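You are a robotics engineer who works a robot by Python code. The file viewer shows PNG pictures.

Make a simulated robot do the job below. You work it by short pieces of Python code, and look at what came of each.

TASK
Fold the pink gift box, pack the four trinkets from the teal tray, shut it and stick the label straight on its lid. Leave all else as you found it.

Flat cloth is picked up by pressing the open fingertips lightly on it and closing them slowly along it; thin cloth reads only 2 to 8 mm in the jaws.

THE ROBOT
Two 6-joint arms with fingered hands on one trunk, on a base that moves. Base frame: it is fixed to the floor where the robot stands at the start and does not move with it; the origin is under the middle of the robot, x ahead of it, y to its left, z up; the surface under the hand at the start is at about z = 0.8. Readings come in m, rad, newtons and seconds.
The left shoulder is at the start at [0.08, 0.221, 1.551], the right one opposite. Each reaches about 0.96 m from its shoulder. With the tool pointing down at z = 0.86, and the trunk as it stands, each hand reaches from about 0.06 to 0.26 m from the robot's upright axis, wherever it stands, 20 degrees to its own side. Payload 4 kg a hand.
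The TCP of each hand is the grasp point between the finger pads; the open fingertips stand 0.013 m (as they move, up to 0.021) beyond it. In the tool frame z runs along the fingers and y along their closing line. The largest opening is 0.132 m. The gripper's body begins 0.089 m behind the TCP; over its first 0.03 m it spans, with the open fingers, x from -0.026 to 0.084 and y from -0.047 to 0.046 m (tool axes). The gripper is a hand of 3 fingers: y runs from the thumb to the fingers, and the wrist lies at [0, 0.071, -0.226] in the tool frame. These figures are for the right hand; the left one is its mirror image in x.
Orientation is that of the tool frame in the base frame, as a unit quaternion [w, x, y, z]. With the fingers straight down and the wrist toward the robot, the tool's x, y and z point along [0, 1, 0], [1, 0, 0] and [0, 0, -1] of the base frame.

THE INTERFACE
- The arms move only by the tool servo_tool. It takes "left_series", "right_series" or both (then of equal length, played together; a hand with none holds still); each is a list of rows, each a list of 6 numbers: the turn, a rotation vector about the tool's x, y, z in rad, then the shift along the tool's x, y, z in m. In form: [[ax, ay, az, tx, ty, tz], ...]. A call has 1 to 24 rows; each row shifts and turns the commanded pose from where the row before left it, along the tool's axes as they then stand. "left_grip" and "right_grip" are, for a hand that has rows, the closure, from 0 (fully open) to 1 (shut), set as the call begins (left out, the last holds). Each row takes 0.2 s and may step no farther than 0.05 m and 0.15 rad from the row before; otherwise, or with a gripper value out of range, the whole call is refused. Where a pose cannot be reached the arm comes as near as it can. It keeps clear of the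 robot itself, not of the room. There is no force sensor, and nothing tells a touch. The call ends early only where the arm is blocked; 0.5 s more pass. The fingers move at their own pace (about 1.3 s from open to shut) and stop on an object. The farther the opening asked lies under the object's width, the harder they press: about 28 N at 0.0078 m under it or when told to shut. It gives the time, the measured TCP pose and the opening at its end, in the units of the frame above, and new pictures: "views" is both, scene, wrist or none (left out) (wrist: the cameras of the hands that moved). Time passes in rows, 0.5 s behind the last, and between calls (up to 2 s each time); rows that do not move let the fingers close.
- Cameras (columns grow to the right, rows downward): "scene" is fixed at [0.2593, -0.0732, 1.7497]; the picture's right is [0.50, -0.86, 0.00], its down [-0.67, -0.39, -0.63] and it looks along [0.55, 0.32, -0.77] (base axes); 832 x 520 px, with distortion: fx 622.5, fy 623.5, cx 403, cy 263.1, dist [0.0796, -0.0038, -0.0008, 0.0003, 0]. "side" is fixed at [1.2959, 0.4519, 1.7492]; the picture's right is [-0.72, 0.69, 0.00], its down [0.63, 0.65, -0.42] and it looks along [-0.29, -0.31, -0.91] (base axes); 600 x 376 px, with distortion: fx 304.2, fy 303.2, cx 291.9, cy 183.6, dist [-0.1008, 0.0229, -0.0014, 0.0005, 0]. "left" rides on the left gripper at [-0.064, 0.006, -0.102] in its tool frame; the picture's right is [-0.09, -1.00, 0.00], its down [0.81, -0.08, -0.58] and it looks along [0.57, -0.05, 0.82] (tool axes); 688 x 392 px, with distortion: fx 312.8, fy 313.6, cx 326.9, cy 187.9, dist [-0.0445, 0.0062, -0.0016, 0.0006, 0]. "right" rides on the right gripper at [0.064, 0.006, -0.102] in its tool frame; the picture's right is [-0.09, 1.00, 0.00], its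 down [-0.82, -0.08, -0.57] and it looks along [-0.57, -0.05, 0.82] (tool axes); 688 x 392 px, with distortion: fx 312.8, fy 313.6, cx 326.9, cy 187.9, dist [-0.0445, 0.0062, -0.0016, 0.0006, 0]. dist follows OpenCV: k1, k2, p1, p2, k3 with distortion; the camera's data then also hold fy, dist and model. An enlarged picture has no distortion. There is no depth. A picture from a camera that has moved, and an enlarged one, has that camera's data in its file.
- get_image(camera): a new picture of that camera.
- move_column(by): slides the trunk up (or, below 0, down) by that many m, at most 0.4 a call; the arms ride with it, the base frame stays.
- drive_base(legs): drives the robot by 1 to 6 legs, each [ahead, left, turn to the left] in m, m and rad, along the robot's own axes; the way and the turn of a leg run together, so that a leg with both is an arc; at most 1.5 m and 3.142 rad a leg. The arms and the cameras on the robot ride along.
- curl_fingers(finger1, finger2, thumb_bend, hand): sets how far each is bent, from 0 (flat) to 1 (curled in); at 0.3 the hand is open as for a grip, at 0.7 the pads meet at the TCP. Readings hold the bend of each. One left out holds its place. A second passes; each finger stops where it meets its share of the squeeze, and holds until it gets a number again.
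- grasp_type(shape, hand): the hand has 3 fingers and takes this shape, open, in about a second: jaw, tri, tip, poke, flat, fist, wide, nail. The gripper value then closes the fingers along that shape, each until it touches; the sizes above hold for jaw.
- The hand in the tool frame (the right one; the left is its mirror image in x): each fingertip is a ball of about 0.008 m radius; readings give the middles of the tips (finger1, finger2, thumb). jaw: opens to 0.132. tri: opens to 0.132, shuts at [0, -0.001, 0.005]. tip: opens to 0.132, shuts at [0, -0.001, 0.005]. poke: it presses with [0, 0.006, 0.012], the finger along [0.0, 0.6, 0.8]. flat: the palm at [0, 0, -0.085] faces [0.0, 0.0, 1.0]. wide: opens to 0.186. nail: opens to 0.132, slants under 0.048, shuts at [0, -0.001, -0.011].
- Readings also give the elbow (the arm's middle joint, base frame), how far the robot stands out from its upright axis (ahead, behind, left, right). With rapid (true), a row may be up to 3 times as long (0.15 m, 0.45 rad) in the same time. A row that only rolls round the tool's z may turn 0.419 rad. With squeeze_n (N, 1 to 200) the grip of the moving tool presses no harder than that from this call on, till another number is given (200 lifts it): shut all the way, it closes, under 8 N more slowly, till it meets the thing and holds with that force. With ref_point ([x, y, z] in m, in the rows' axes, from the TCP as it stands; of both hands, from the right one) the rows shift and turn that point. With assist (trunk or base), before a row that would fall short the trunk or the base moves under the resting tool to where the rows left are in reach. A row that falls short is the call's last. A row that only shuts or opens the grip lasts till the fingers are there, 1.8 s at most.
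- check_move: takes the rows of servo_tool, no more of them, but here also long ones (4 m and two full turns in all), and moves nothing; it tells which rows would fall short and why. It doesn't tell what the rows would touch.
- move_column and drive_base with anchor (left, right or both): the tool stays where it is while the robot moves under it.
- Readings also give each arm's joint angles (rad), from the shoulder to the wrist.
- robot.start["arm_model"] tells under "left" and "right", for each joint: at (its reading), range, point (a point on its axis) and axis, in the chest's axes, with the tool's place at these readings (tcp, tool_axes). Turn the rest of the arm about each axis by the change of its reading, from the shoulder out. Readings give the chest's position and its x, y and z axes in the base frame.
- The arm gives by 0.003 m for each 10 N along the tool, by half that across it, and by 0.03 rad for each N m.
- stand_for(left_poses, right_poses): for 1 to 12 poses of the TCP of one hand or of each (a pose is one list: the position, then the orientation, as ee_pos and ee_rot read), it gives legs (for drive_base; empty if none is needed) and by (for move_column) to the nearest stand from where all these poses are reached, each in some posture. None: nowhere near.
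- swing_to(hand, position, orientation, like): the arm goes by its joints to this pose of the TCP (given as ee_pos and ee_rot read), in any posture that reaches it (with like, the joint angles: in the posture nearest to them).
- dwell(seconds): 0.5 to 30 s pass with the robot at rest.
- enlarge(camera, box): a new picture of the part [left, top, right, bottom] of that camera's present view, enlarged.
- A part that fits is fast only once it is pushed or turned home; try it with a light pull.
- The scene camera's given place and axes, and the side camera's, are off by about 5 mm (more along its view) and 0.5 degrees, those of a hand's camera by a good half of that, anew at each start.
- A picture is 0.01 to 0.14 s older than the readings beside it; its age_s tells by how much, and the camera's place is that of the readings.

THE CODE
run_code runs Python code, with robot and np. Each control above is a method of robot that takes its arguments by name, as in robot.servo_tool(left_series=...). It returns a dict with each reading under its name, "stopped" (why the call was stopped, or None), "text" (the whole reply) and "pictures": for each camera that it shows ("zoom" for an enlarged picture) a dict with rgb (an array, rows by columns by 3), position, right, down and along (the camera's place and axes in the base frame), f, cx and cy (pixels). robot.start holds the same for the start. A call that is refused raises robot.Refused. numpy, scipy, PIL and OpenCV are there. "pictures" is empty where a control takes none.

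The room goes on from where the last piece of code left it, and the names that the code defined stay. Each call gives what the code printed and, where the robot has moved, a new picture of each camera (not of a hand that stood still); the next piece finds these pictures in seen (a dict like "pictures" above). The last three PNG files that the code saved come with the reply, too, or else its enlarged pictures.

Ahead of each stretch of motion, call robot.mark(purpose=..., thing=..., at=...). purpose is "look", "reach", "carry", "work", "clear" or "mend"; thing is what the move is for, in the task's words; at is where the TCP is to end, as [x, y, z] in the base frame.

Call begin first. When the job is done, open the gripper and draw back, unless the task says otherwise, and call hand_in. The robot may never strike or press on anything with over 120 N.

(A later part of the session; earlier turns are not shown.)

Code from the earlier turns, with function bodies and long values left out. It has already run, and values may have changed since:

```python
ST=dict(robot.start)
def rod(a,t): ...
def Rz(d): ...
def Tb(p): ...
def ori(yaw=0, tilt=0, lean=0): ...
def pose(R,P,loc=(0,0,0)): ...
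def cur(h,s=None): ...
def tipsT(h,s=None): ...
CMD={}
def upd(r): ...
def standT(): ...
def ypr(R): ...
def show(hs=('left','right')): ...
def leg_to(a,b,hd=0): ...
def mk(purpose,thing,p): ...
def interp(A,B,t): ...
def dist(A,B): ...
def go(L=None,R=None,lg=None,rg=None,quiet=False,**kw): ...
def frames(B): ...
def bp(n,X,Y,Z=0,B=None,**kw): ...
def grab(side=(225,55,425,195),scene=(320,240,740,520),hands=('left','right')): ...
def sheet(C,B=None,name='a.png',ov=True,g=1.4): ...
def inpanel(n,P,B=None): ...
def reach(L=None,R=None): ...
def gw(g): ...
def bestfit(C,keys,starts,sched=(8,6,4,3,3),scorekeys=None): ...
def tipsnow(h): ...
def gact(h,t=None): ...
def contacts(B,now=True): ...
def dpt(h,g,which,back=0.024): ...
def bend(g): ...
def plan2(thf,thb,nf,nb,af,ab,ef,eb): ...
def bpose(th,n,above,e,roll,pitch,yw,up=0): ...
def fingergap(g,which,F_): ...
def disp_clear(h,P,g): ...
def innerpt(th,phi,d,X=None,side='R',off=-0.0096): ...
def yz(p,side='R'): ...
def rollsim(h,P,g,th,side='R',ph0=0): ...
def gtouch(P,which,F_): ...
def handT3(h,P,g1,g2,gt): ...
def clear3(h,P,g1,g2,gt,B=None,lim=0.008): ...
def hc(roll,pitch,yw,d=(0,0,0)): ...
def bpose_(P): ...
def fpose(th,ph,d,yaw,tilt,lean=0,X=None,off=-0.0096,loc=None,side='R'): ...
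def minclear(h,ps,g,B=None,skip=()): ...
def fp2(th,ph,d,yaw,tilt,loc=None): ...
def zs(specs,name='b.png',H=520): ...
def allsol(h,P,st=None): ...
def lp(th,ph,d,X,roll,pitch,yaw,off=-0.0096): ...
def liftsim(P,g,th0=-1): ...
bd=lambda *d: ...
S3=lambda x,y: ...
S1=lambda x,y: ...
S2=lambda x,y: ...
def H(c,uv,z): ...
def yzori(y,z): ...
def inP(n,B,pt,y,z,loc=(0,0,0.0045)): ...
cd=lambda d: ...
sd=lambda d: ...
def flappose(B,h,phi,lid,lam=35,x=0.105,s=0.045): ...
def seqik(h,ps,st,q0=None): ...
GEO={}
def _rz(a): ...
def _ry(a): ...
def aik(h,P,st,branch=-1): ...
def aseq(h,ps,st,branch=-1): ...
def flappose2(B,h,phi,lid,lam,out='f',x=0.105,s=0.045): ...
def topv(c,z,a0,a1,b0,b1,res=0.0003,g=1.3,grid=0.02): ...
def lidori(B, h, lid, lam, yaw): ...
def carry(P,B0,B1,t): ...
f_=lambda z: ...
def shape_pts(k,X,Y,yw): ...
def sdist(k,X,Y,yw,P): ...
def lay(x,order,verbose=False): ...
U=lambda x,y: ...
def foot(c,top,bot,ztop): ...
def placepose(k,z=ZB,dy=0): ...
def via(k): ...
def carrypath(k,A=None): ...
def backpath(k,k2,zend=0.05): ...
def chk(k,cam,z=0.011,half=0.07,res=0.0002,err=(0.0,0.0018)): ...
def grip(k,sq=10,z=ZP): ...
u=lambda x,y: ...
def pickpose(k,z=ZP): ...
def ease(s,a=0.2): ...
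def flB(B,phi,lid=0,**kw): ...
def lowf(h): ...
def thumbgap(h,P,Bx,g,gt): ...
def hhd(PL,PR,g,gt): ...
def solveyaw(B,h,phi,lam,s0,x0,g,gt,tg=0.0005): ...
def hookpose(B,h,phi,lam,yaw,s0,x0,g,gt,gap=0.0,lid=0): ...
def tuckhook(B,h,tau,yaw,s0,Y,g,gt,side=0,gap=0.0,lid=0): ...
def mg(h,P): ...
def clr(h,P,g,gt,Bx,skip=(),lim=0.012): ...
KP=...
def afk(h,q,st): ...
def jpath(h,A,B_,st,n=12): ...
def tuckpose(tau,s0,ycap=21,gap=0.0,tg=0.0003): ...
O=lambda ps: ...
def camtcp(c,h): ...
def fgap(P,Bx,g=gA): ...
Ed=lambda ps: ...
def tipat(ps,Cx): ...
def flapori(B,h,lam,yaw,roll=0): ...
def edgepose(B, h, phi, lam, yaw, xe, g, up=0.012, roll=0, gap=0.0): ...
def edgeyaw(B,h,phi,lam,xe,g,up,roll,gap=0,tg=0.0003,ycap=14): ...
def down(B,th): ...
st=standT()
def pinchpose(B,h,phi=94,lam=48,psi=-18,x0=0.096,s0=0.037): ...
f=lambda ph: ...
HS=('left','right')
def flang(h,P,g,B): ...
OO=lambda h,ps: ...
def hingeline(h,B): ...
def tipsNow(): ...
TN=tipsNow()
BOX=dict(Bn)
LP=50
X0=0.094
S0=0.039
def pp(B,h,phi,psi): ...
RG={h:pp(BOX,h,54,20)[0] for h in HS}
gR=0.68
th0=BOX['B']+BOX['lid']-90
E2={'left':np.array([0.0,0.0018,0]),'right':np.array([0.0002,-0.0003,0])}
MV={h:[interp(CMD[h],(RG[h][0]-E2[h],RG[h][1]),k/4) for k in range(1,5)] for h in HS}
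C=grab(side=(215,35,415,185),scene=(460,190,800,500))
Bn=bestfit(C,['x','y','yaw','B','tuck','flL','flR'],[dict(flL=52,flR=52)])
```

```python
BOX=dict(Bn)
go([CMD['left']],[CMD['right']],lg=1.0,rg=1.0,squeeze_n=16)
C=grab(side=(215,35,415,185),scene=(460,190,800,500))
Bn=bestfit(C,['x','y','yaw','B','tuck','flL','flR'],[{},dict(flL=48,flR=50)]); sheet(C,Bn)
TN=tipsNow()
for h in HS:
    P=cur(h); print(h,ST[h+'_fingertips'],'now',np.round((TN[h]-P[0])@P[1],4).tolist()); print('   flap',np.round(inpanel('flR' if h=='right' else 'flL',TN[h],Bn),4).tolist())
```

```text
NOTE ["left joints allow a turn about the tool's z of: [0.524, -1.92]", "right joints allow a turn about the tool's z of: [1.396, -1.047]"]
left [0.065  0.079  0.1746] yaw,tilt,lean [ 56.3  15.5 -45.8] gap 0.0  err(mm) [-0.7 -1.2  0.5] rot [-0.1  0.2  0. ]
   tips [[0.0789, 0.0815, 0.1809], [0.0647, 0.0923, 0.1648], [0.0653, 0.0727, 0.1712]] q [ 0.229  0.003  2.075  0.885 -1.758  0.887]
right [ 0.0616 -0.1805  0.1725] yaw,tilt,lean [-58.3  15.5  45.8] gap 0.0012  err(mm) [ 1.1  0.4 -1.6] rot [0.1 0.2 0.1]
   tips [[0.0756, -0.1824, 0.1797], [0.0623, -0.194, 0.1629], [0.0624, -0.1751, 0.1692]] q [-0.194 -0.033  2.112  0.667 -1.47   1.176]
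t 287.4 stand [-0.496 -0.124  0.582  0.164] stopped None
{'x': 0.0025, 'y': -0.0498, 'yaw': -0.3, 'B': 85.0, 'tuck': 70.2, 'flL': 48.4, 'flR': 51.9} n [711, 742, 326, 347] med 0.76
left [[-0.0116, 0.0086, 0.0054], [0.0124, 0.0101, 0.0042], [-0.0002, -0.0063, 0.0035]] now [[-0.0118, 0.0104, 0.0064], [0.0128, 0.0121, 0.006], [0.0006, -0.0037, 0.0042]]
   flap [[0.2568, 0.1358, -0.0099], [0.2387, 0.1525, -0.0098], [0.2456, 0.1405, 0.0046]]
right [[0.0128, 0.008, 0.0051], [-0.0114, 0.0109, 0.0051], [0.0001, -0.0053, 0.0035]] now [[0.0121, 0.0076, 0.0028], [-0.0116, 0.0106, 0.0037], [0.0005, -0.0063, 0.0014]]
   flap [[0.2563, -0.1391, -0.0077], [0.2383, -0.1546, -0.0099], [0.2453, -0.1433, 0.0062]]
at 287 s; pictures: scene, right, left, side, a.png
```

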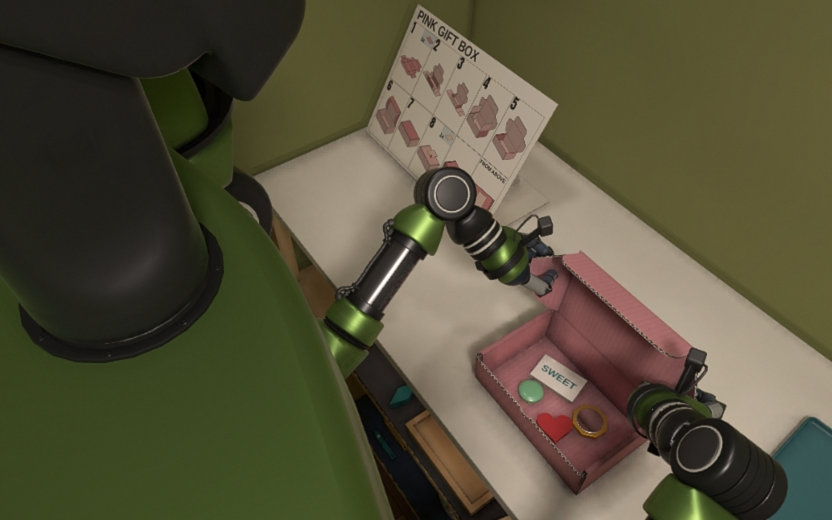

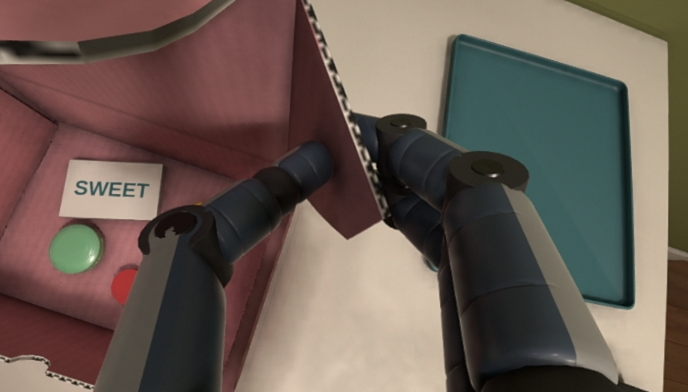

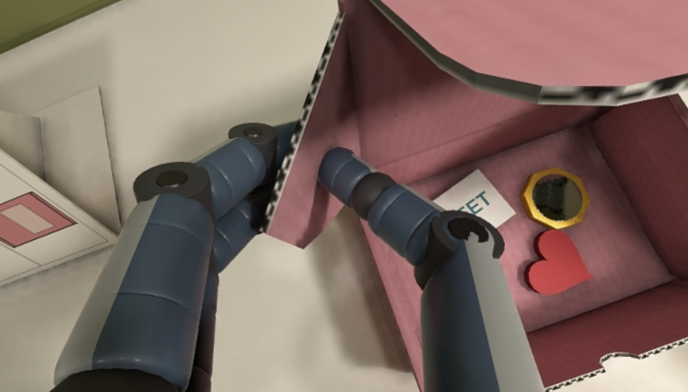

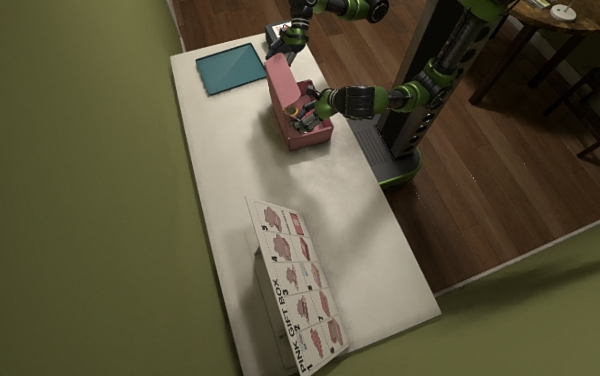

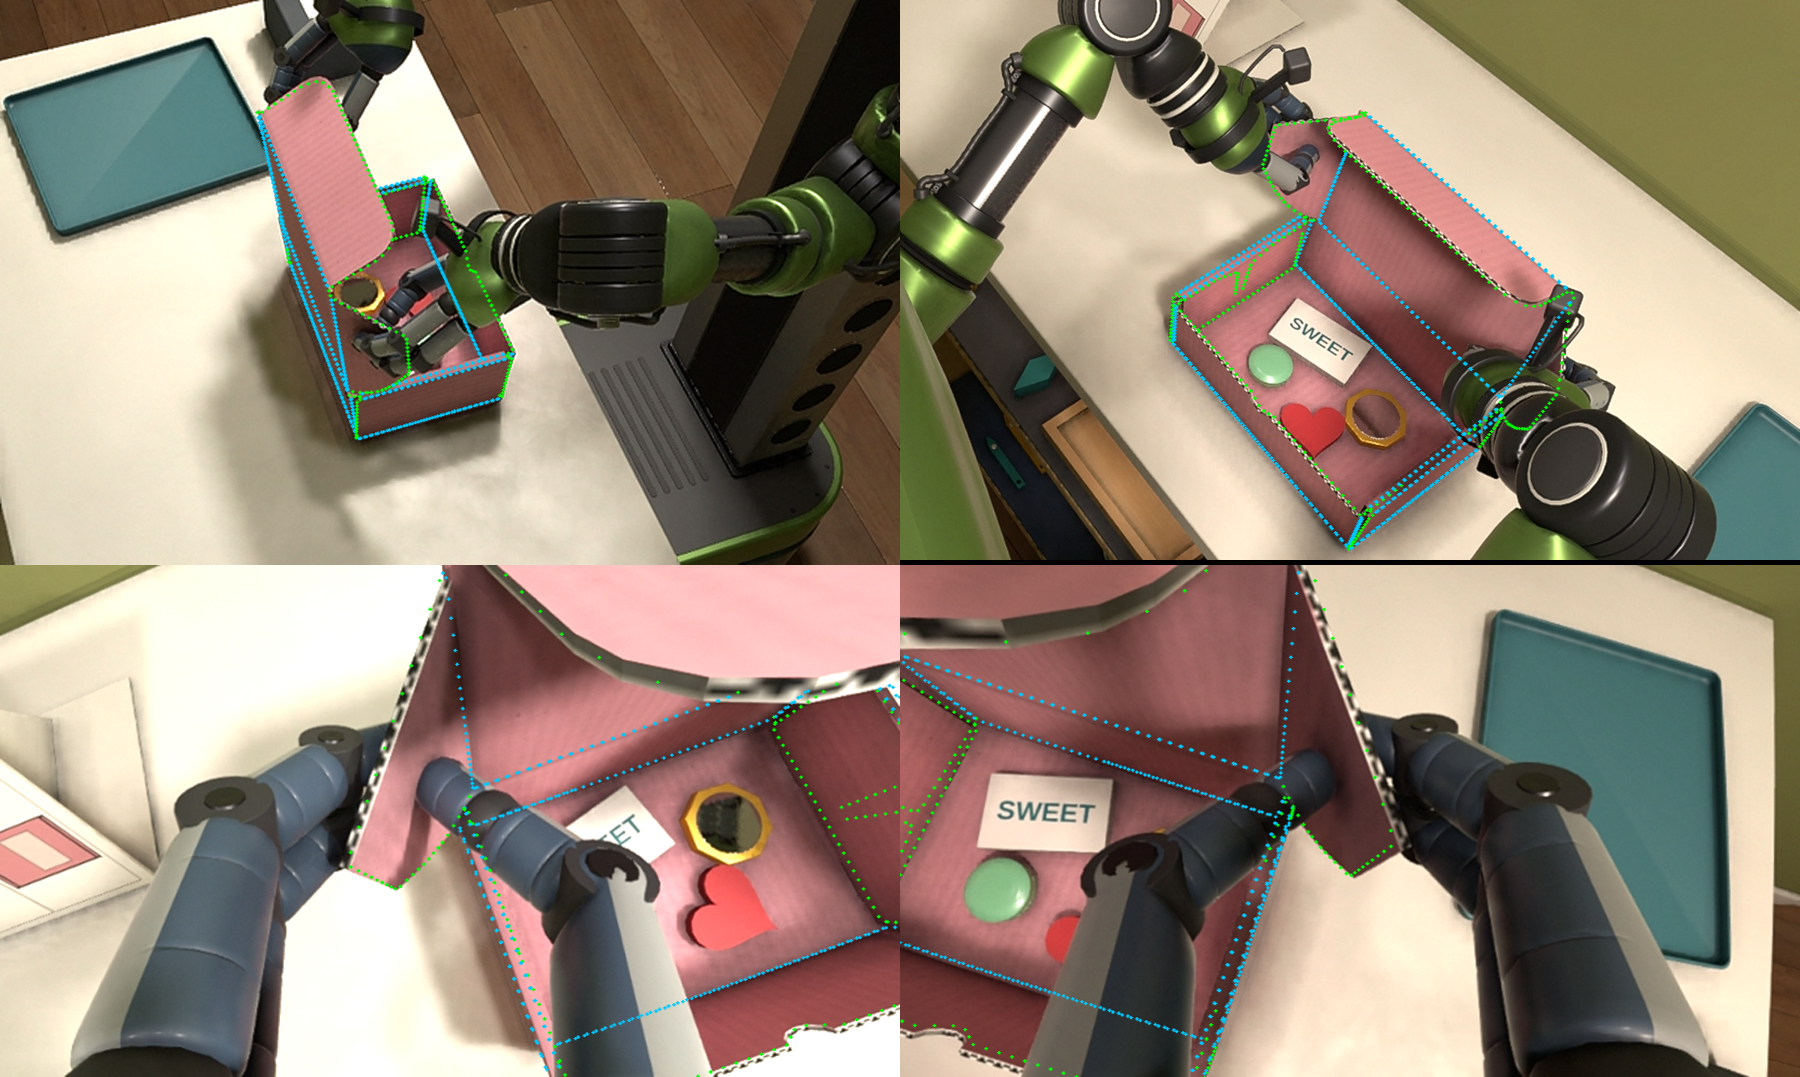

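```python
BOX=dict(Bn); GR={}
for h in HS:
    n='flR' if h=='right' else 'flL'; P=cur(h); tl=np.array(ST[h+'_fingertips']); t,Rf=frames(BOX)[n]
    c=(tl[:2].mean(0)+tl[2])/2; cf=inpanel(n,P[0]+P[1]@c,BOX); l=(tl[0]-tl[1]); l/=np.linalg.norm(l)
    GR[h]=dict(c=c,cf=cf,Rr=Rf.T@P[1],l=l,e=P[0]-CMD[h][0],Re=CMD[h][1]@P[1].T,phi=BOX[n])
def held(h,B,dpsi):
    n='flR' if h=='right' else 'flL'; g=GR[h]; t,Rf=frames(B)[n]; sg=1 if h=='right' else -1
    R=Rf@g['Rr']@rod(g['l']*sg,np.radians(dpsi)); return pose(R,t+Rf@g['cf'],g['c'])
for h in HS:
    Rt=pp(BOX,h,97,-18)[0]; Bx=dict(BOX,flL=97,flR=97)
    v=[(round(np.degrees(dist(held(h,Bx,d),Rt)[1]),1),d) for d in range(-60,61,2)]; print(h,np.round(GR[h]['cf'],4),min(v)); GR[h]['dp']=min(v)[1]
E3={'left':np.array([0.0,0.0018,0.0002]),'right':np.array([0.0005,-0.0010,-0.0004])}
FO={h:[] for h in HS}
for k in range(1,8):
    w=k/7
    for h in HS:
        ph=GR[h]['phi']+(97-GR[h]['phi'])*w; P=held(h,dict(BOX,flL=ph,flR=ph),GR[h]['dp']*w); FO[h].append((P[0]-(GR[h]['e']*(1-w)+E3[h]*w),P[1]))
print(reach(FO['left'],FO['right']),np.round(FO['right'][-1][0],3),np.round(ypr(FO['right'][-1][1])),clr('right',FO['right'][-1],1,1,dict(BOX,flL=97,flR=97),lim=0.02))
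mk('work','pink gift box: dust flaps of the lid',FO['right'][-1][0])
go(FO['left'],FO['right'])
C=grab(side=(215,35,415,185),scene=(460,190,800,500))
Bn=bestfit(C,['x','y','yaw','B','tuck','flL','flR'],[dict(flL=97,flR=97),dict(flL=92,flR=92,x=-0.003)]); sheet(C,Bn)
for h in HS: print(ST[h+'_fingertips'],np.round(inpanel('flR' if h=='right' else 'flL',tipsT(h),Bn),4).tolist())
```

```text
left [ 0.2471  0.142  -0.0001] (np.float64(5.9), 42)
right [ 0.2453 -0.1439 -0.0027] (np.float64(5.1), 40)
every row is in reach [ 0.053 -0.153  0.175] [-100.  -19.   40.] {'lid': 'f1tip 19.3', 'flR': 'f2tip -2.9'}
NOTE ["left joints allow a turn about the tool's z of: [1.047, -1.222]", "right joints allow a turn about the tool's z of: [0.873, -1.396]"]
left [0.0579 0.0541 0.176 ] yaw,tilt,lean [102.9 -21.8 -42.2] gap 0.0  err(mm) [0.4 3.9 0.1] rot [0.5 0.3 0. ]
   tips [[0.0699, 0.0613, 0.1788], [0.0522, 0.0594, 0.1627], [0.0605, 0.0461, 0.1755]] q [ 0.216 -0.093  2.087  1.098 -1.421  1.295]
right [ 0.0533 -0.1543  0.1758] yaw,tilt,lean [-99.8 -18.9  40.4] gap 0.0009  err(mm) [ 0.1 -1.3  1. ] rot [ 0.  -0.  -0.3]
   tips [[0.0667, -0.1626, 0.1784], [0.0475, -0.1622, 0.1623], [0.0561, -0.1461, 0.1749]] q [-0.216 -0.08   2.107  0.808 -1.159  1.574]
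t 289.5 stand [-0.497 -0.124  0.582  0.279] stopped None
{'x': 0.0012, 'y': -0.0496, 'yaw': -0.6, 'B': 84.4, 'tuck': 69.5, 'flL': 97.1, 'flR': 92.1} n [755, 738, 427, 479] med 0.88
[[-0.0117, 0.0065, 0.0048], [0.0122, 0.0085, 0.0041], [-0.0002, -0.0075, 0.0039]] [[0.2538, 0.1331, -0.008], [0.236, 0.1492, -0.0079], [0.2497, 0.1438, 0.006]]
[[0.0128, 0.008, 0.0051], [-0.0121, 0.0107, 0.0042], [0.0004, -0.0076, 0.0042]] [[0.2534, -0.1346, -0.0066], [0.2354, -0.1521, -0.007], [0.2488, -0.1455, 0.0094]]
at 290 s; pictures: scene, right, left, side, a.png
```

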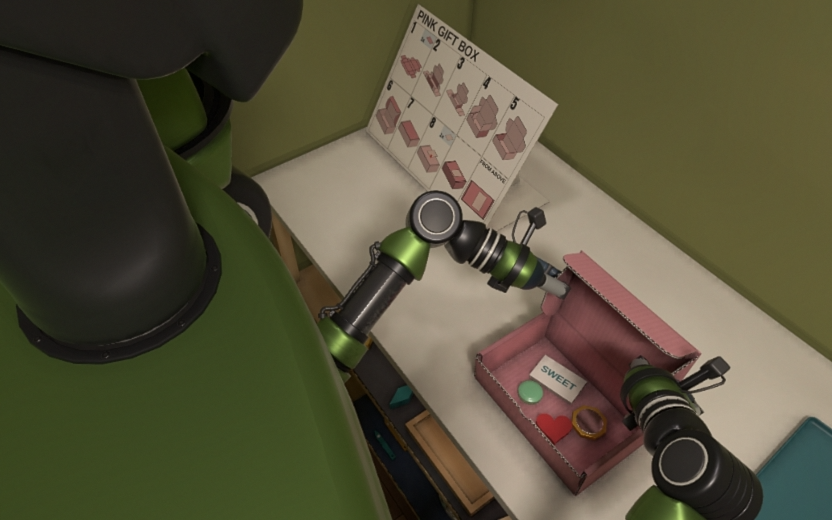

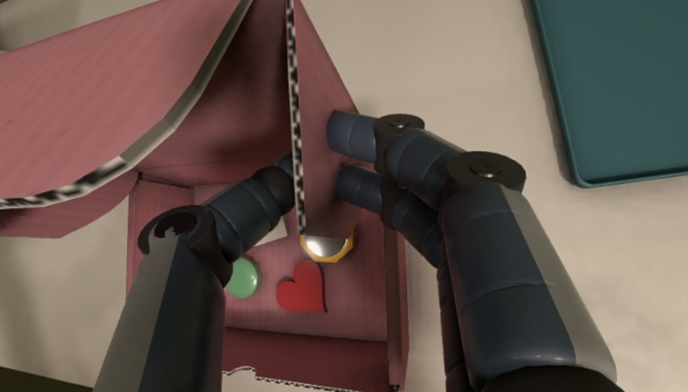

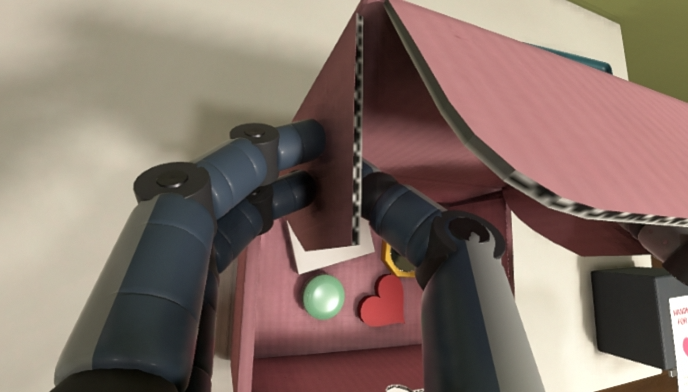

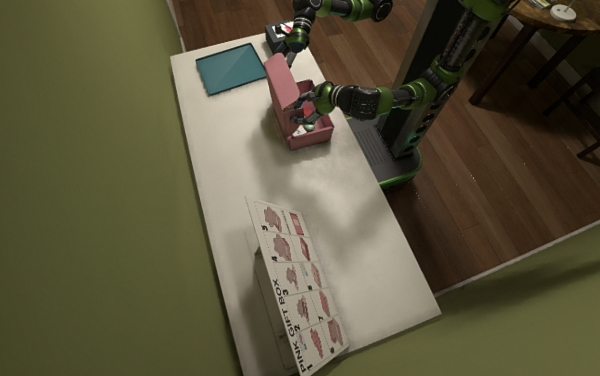

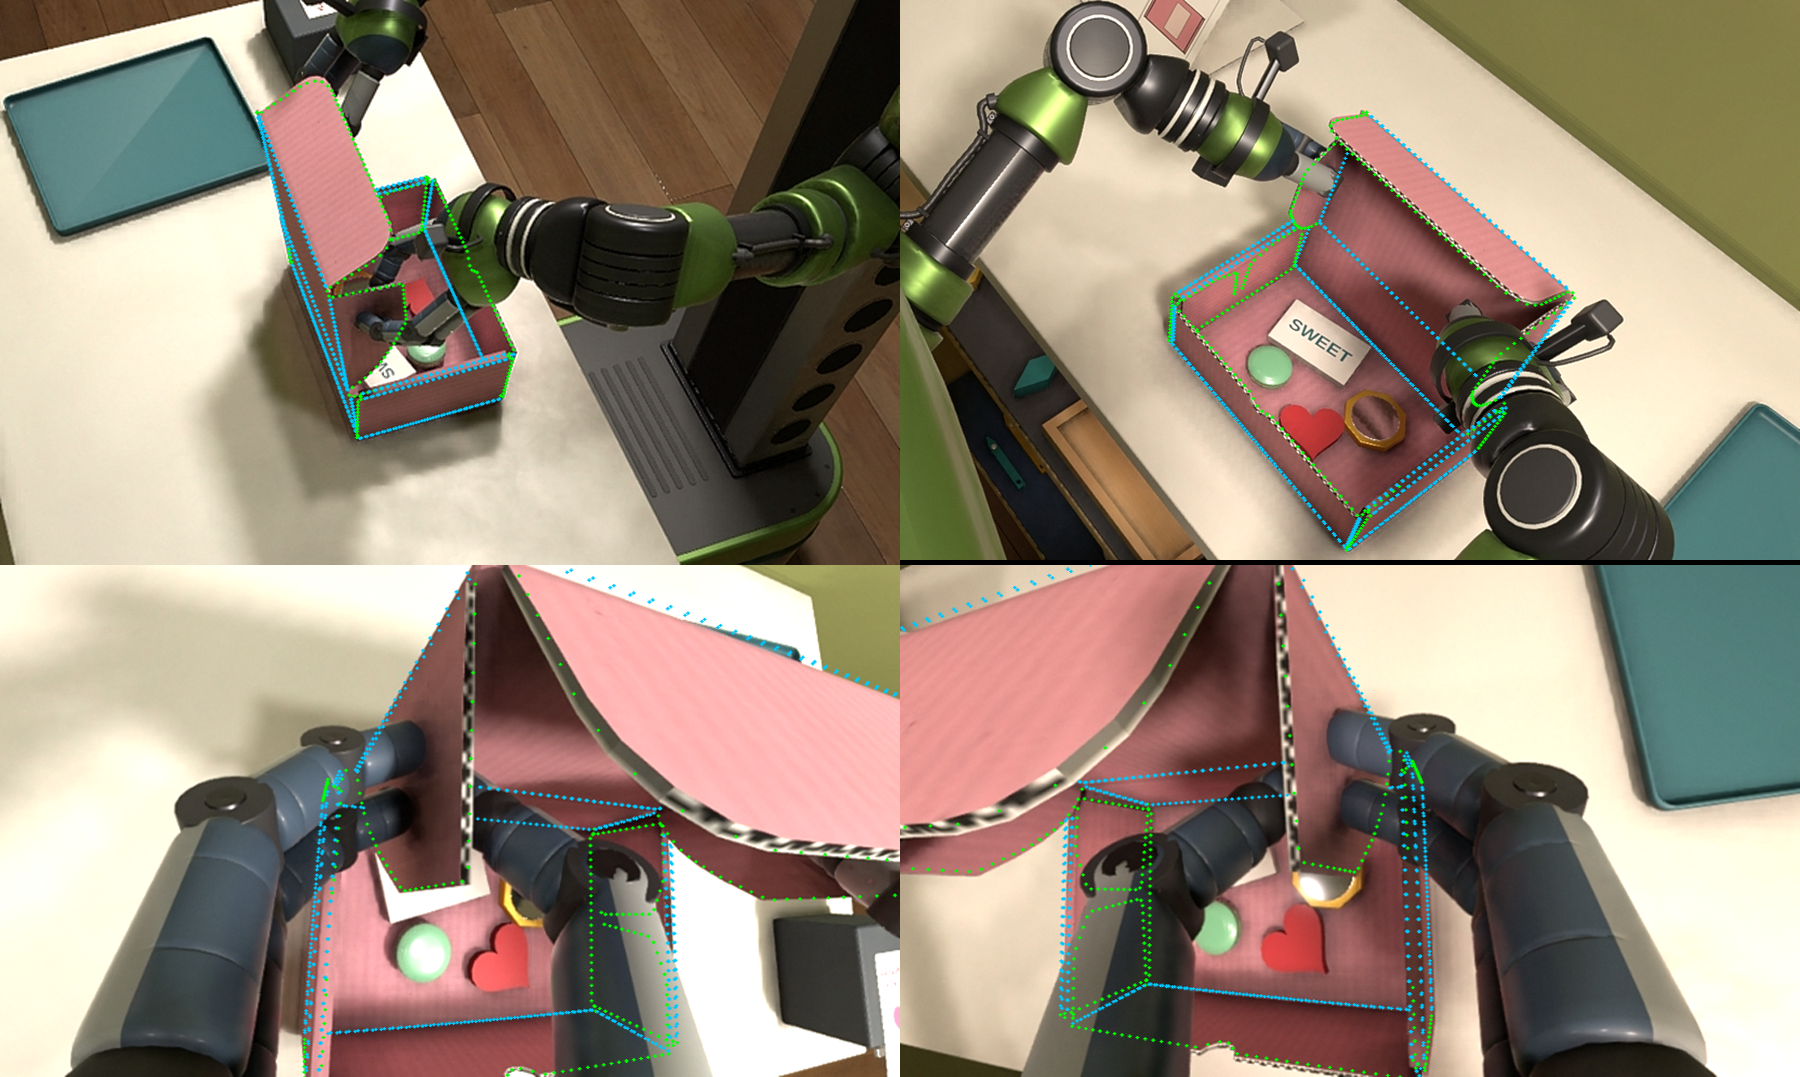

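```python
BOX=dict(Bn)
def ride(P,B0,B1,n='lid'):
    t0,R0_=frames(B0)[n]; t1,R1=frames(B1)[n]; D=R1@R0_.T; return (t1+D@(P[0]-t0),D@P[1])
def down(B,th,Bend=87.0):
    th0=B['B']+B['lid']-90; Bb=np.interp(th,[th0,25],[B['B'],Bend]); return dict(B,B=Bb,lid=th+90-Bb)
th0=BOX['B']-90; DN={h:[] for h in HS}; ths=th0+(44-th0)*np.array([0.06,0.16,0.27,0.38,0.49,0.60,0.71,0.82,0.92,1.0])
for i,th in enumerate(ths):
    for h in HS:
        P=ride(CMD[h],BOX,down(BOX,th)); DN[h].append((P[0]+np.array([0,0.0015 if h=='right' else 0,0.0005])*min(1,(i+1)/2),P[1]))
Be=down(BOX,44)
for h in HS: m,Q=aseq(h,DN[h],st); print(h,round(m,2),np.round(np.abs(np.diff(Q,axis=0)).max(0),2),np.round(Q[-1],2),clr(h,DN[h][-1],1,1,Be,lim=0.025))
print(reach(DN['left'],DN['right']))
mk('work','pink gift box: lid',DN['right'][-1][0])
go(DN['left'][:5],DN['right'][:5])
C=grab(side=(215,35,415,185),scene=(460,190,800,500)); Bm=down(BOX,ths[4])
Bn=bestfit(C,['x','y','yaw','B','lid','tuck','flL','flR'],[dict(B=Bm['B'],lid=Bm['lid'],flR=95),dict(B=84,lid=Bm['lid']+2,x=-0.004)]); sheet(C,Bn); print(ths[4])
for h in HS: print(ST[h+'_fingertips'],np.round(inpanel('flR' if h=='right' else 'flL',tipsT(h),Bn),4).tolist())
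```

```text
left 0.48 [0.02 0.06 0.08 0.09 0.05 0.19] [ 0.33 -0.37  1.65  1.83 -1.34 -0.27] {'F': 'f2prox 23.5', 'lid': 'f1tip 17.1', 'tuck': 'thprox 23.8', 'eFL': 'f2mid 22.5', 'flL': 'f2tip -6.4', 'oL': 'f2mid 15.7', 'sL': 'f2mid 16.2', 'iL': 'f2mid 17.7'}
right 0.45 [0.02 0.07 0.08 0.24 0.11 0.32] [-0.36 -0.4   1.72  2.1  -0.65 -0.5 ] {'lid': 'f1tip 18.8', 'tuck': 'thprox 24.4', 'eFR': 'f2mid 22.8', 'flR': 'f2tip -8.2', 'oR': 'f2mid 16.1', 'sR': 'f2mid 16.7', 'iR': 'f2dist 17.8'}
left hand would fall short: row 8, 9 (row 8: the arm would meet the robot's body; short by 0.007 m and 0.07 rad; another posture of the arm reaches the last pose; with assist the robot looks for a pla
NOTE ["left joints allow a turn about the tool's z of: [4.363, -1.396]", "right joints allow a turn about the tool's z of: [0.524, -5.236]"]
left [0.0176 0.0536 0.1569] yaw,tilt,lean [114.9 -35.9 -65.1] gap 0.0  err(mm) [2. 3. 1.] rot [0.  0.3 0.4]
   tips [[0.0274, 0.0609, 0.1643], [0.0179, 0.0587, 0.1423], [0.0202, 0.0456, 0.1576]] q [ 0.293 -0.351  2.032  1.422 -1.229  0.576]
right [ 0.0116 -0.1523  0.1557] yaw,tilt,lean [-106.8  -27.6   64.3] gap 0.0012  err(mm) [-0.3 -1.2  1.7] rot [ 0.1 -0.2 -0.3]
   tips [[0.0226, -0.1605, 0.1637], [0.0116, -0.1586, 0.1422], [0.0145, -0.144, 0.156]] q [-0.302 -0.36   2.072  1.121 -0.684  0.864]
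t 291.2 stand [-0.498 -0.123  0.581  0.279] stopped None
{'x': -0.002, 'y': -0.0484, 'yaw': -0.6, 'B': 84.3, 'lid': 23.4, 'tuck': 67.5, 'flL': 98.6, 'flR': 93.8} n [660, 563, 409, 474] med 1.15
18.702067797874435
[[-0.0117, 0.0065, 0.0048], [0.0122, 0.0085, 0.0041], [-0.0002, -0.0075, 0.0039]] [[0.2541, 0.1325, -0.0066], [0.2361, 0.1484, -0.0067], [0.2499, 0.1434, 0.0072]]
[[0.0128, 0.008, 0.0051], [-0.0114, 0.0089, 0.0038], [0.0004, -0.0076, 0.0042]] [[0.2543, -0.1353, -0.007], [0.2372, -0.1525, -0.0063], [0.2495, -0.1466, 0.0087]]
at 291 s; pictures: scene, right, left, side, a.png
```

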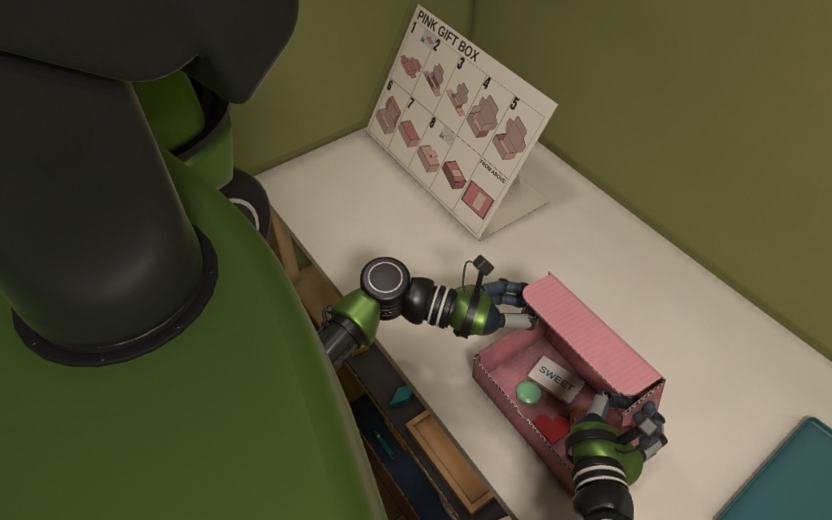

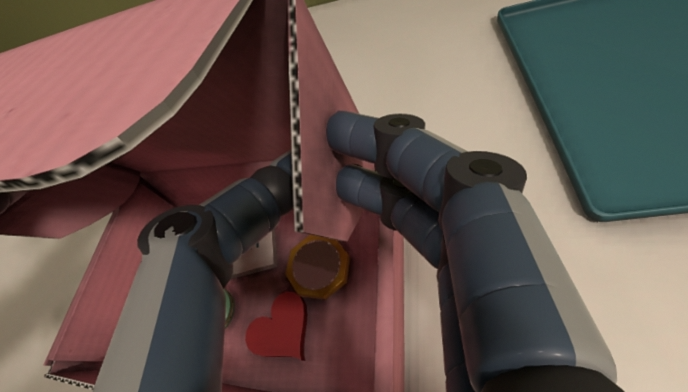

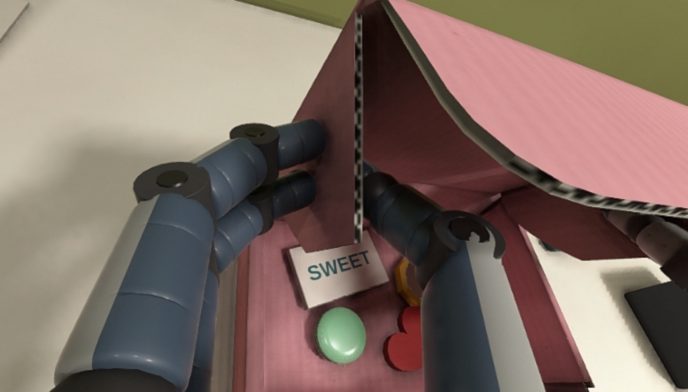

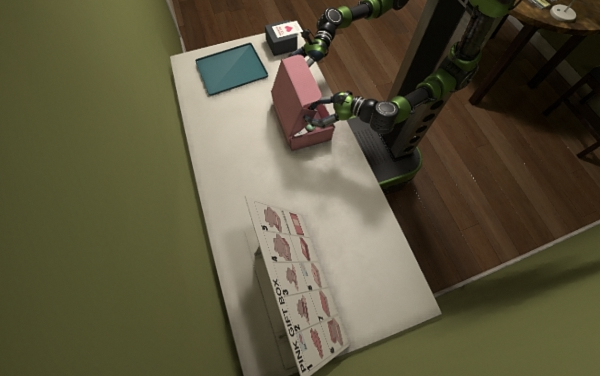

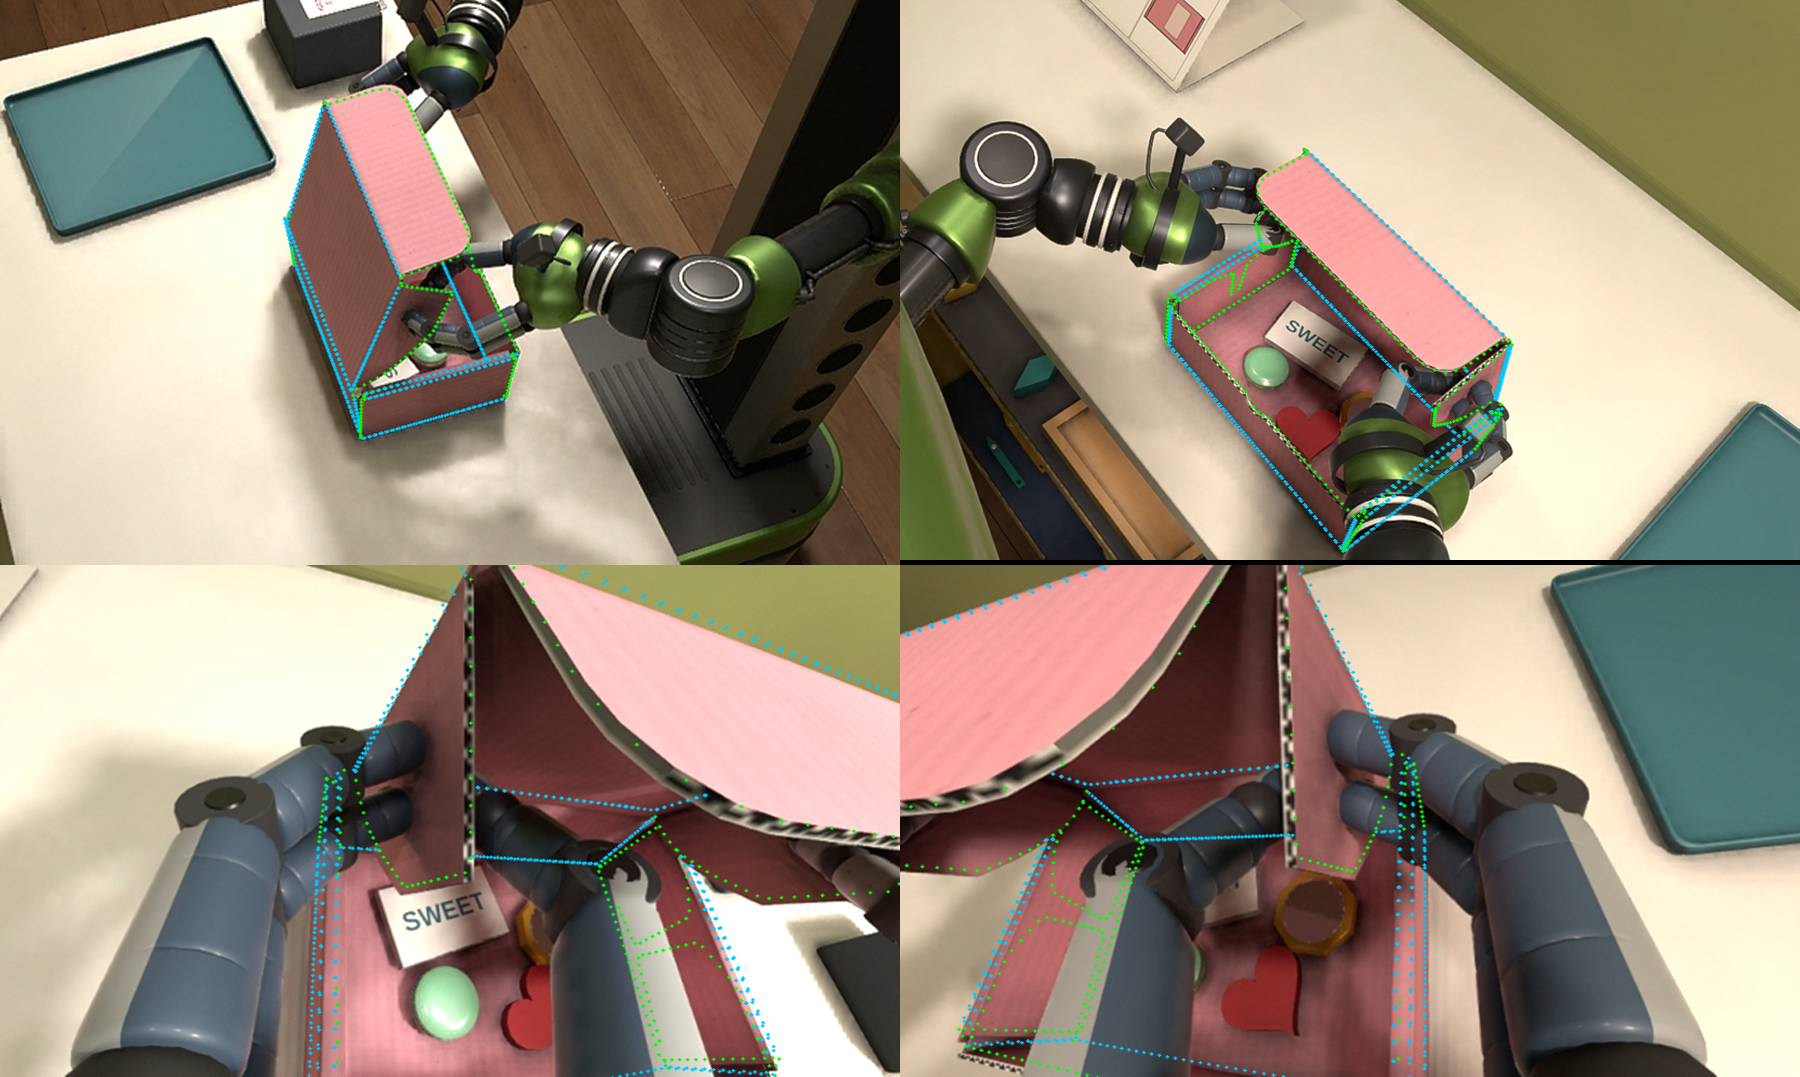

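```python
BOX=dict(Bn)
def elbow(h,q):
    G=GEO[h]; return G['S']+_rz(q[0]*G['s'])@_ry(-q[1])@np.array([G['u'][0],0,G['u'][1]])
Be=dict(BOX,lid=45+90-BOX['B']); K={}
for h in HS:
    P=ride(CMD[h],BOX,Be); K[h+'end']=(h,P); K[h+'out']=(h,(P[0]-0.07*P[1][:,2],P[1]))
def frontori(h,pitch,yaw=0):
    sg=-1 if h=='right' else 1; return Rz(-sg*yaw*-1)@yzori((0,sg,0),(cd(pitch),0,-sd(pitch)))
K['ltop']=('left',(bp('lid',0.26,0.02,-0.012,Be),frontori('left',75)))
K['ltop2']=('left',(np.array([-0.05,-0.03,0.088]),frontori('left',60)))
K['rpush']=('right',(np.array([-0.085,-0.06,0.17]),frontori('right',40)))
K['rpush2']=('right',(np.array([-0.08,-0.06,0.09]),frontori('right',25)))
K['lab']=KP['lab']; K['lab2']=KP['lab2']; K['labplace']=('right',(np.array([-0.06,-0.07,0.09]),ori(0,70)))
print(list(K))
for s in [(-0.497,-0.123,0.582),(-0.55,-0.06,0.582),(-0.57,-0.05,0.582),(-0.60,-0.06,0.582),(-0.57,-0.08,0.582)]:
    print(s,np.round([aik(h,P,s)[1] for h,P in K.values()],2))
    print('    elbow',[np.round(elbow(h,aik(h,P,s)[0])[:2],2).tolist() for h,P in K.values()])
    print('    q5',np.round([aik(h,P,s)[0][4] for h,P in K.values()],2))
```

```text
['leftend', 'leftout', 'rightend', 'rightout', 'ltop', 'ltop2', 'rpush', 'rpush2', 'lab', 'lab2', 'labplace']
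(-0.497, -0.123, 0.582) [0.64 0.41 0.71 0.55 0.26 0.38 0.32 0.49 0.47 0.25 0.53]
    elbow [[-0.01, 0.19], [-0.04, 0.14], [-0.02, -0.26], [-0.07, -0.29], [0.15, 0.21], [0.01, 0.23], [0.04, -0.27], [0.03, -0.3], [-0.02, -0.06], [-0.03, -0.08], [0.07, -0.24]]
    q5 [-1.37 -1.59 -0.67 -0.67 -1.75 -1.29 -0.94 -0.43 -1.18 -1.41 -1.47]
(-0.55, -0.06, 0.582) [0.9  0.74 0.87 0.7  0.36 0.55 0.31 0.61 0.6  0.4  0.62]
    elbow [[0.02, 0.22], [-0.04, 0.2], [0.01, -0.23], [-0.05, -0.22], [0.2, 0.18], [0.07, 0.22], [0.02, -0.26], [-0.0, -0.28], [0.02, -0.13], [0.02, -0.15], [0.05, -0.24]]
    q5 [-1.09 -1.2  -0.93 -1.01 -1.65 -1.23 -0.95 -0.35 -1.22 -1.49 -1.37]
(-0.57, -0.05, 0.582) [0.88 0.79 0.92 0.75 0.38 0.61 0.33 0.63 0.64 0.44 0.64]
    elbow [[0.04, 0.22], [-0.02, 0.21], [0.03, -0.22], [-0.04, -0.22], [0.22, 0.18], [0.09, 0.21], [0.03, -0.25], [0.0, -0.27], [0.02, -0.15], [0.03, -0.17], [0.06, -0.24]]
    q5 [-1.05 -1.14 -0.97 -1.05 -1.62 -1.22 -0.98 -0.38 -1.21 -1.49 -1.35]
(-0.6, -0.06, 0.582) [0.9  0.85 0.96 0.82 0.39 0.68 0.41 0.7  0.66 0.47 0.66]
    elbow [[0.07, 0.22], [0.01, 0.21], [0.05, -0.22], [-0.01, -0.22], [0.24, 0.18], [0.12, 0.21], [0.06, -0.23], [0.03, -0.25], [0.02, -0.17], [0.03, -0.18], [0.08, -0.22]]
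    q5 [-1.08 -1.16 -0.93 -0.99 -1.61 -1.24 -0.99 -0.41 -1.16 -1.46 -1.35]
(-0.57, -0.08, 0.582) [0.86 0.75 0.92 0.75 0.35 0.59 0.37 0.67 0.59 0.39 0.63]
    elbow [[0.04, 0.22], [-0.02, 0.2], [0.03, -0.23], [-0.03, -0.23], [0.22, 0.19], [0.09, 0.22], [0.05, -0.24], [0.02, -0.27], [0.0, -0.14], [0.01, -0.15], [0.07, -0.23]]
    q5 [-1.14 -1.26 -0.87 -0.92 -1.66 -1.26 -0.96 -0.36 -1.15 -1.45 -1.38]
at 291 s; pictures: none, as the robot has not moved
```

```python
K['ltop0']=('left',(np.array([0.04,0.02,0.19]),frontori('left',70)))
for s in [(-0.61,-0.08,0.582),(-0.63,-0.08,0.582),(-0.63,-0.10,0.582),(-0.66,-0.10,0.582)]:
    print(s,np.round([aik(h,P,s)[1] for h,P in K.values()],2))
    print('    elbow',[np.round(elbow(h,aik(h,P,s)[0])[:2],2).tolist() for h,P in K.values()])
    print('    q5',np.round([aik(h,P,s)[0][4] for h,P in K.values()],2))
print(leg_to(-0.63,-0.08,0))
```

```text
(-0.61, -0.08, 0.582) [0.88 0.78 0.93 0.85 0.38 0.69 0.46 0.74 0.64 0.46 0.66 0.34]
    elbow [[0.08, 0.22], [0.02, 0.21], [0.07, -0.22], [0.0, -0.23], [0.25, 0.18], [0.12, 0.21], [0.08, -0.22], [0.04, -0.24], [0.01, -0.17], [0.03, -0.18], [0.1, -0.21], [0.26, 0.2]]
    q5 [-1.13 -1.22 -0.88 -0.92 -1.63 -1.27 -0.98 -0.4  -1.11 -1.43 -1.35 -1.67]
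(-0.63, -0.08, 0.582) [0.88 0.8  0.94 0.9  0.4  0.74 0.5  0.78 0.67 0.49 0.67 0.36]
    elbow [[0.1, 0.22], [0.04, 0.21], [0.09, -0.22], [0.02, -0.23], [0.27, 0.18], [0.14, 0.2], [0.09, -0.21], [0.06, -0.23], [0.02, -0.18], [0.04, -0.19], [0.11, -0.2], [0.28, 0.2]]
    q5 [-1.13 -1.21 -0.88 -0.92 -1.61 -1.27 -0.99 -0.42 -1.09 -1.42 -1.34 -1.65]
(-0.63, -0.1, 0.582) [0.83 0.74 0.9  0.89 0.37 0.71 0.53 0.81 0.65 0.47 0.66 0.34]
    elbow [[0.1, 0.22], [0.04, 0.21], [0.09, -0.22], [0.02, -0.23], [0.27, 0.19], [0.14, 0.21], [0.1, -0.21], [0.07, -0.23], [0.01, -0.17], [0.03, -0.19], [0.12, -0.19], [0.28, 0.21]]
    q5 [-1.18 -1.27 -0.83 -0.85 -1.64 -1.3  -0.98 -0.4  -1.06 -1.4  -1.35 -1.67]
(-0.66, -0.1, 0.582) [0.83 0.76 0.91 0.91 0.41 0.72 0.61 0.88 0.7  0.53 0.69 0.38]
    elbow [[0.13, 0.23], [0.07, 0.22], [0.12, -0.22], [0.05, -0.23], [0.29, 0.19], [0.17, 0.2], [0.12, -0.2], [0.09, -0.22], [0.03, -0.19], [0.05, -0.2], [0.14, -0.18], [0.3, 0.21]]
    q5 [-1.17 -1.25 -0.84 -0.86 -1.6  -1.29 -0.98 -0.42 -1.05 -1.4  -1.32 -1.63]
[-0.13120094813772182, 0.043280472762374095, -0.004869731497813945]
at 291 s; pictures: none, as the robot has not moved
```

```python
hd=standT()[3]; leg=leg_to(-0.63,-0.075,hd); leg[2]=0.0; print(leg)
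mk('work','pink gift box: lid',cur('right')[0])
r=upd(robot.drive_base(legs=[leg],anchor='both')); print([l for l in r['text'].split('\n') if l.split(':')[0] not in robot.start]); show()
C=grab(side=(215,35,415,185),scene=(440,220,760,510))
Bn=bestfit(C,['x','y','yaw','B','lid','tuck','flL','flR'],[{}]); sheet(C,Bn)
for h in HS: print(ST[h+'_fingertips'],np.round(inpanel('flR' if h=='right' else 'flL',tipsT(h),Bn),4).tolist())
```

```text
[-0.13107069908850258, 0.048599698479609245, 0.0]
[]
left [0.0175 0.0528 0.1567] yaw,tilt,lean [114.9 -35.9 -65.1] gap 0.0  err(mm) [1.9 2.2 0.8] rot [0.  0.3 0.4]
   tips [[0.0273, 0.0601, 0.1641], [0.0186, 0.0586, 0.1421], [0.0201, 0.0448, 0.1574]] q [ 0.065 -0.026  1.738  1.36  -1.011  0.653]
right [ 0.0125 -0.1528  0.1551] yaw,tilt,lean [-106.9  -27.9   64.2] gap 0.0018  err(mm) [ 0.6 -1.8  1.1] rot [ 0.2 -0.1 -0. ]
   tips [[0.0236, -0.1611, 0.163], [0.013, -0.1597, 0.1408], [0.0143, -0.1465, 0.1545]] q [-0.07  -0.038  1.785  1.215 -0.909  0.782]
t 294.6 stand [-0.628 -0.077  0.582  0.68 ] stopped None
{'x': -0.0005, 'y': -0.0472, 'yaw': -1.1, 'B': 85.0, 'lid': 22.6, 'tuck': 68.2, 'flL': 99.7, 'flR': 95.9} n [662, 557, 414, 473] med 1.14
[[-0.0117, 0.0065, 0.0048], [0.0118, 0.0093, 0.0046], [-0.0002, -0.0075, 0.0039]] [[0.2543, 0.1345, -0.0057], [0.236, 0.1495, -0.0067], [0.25, 0.1456, 0.008]]
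[[0.0128, 0.008, 0.0051], [-0.0118, 0.0096, 0.0044], [-0.0006, -0.0057, 0.0032]] [[0.2531, -0.134, -0.0094], [0.2352, -0.1509, -0.0099], [0.2479, -0.1471, 0.0037]]
at 295 s; pictures: scene, side, a.png
```

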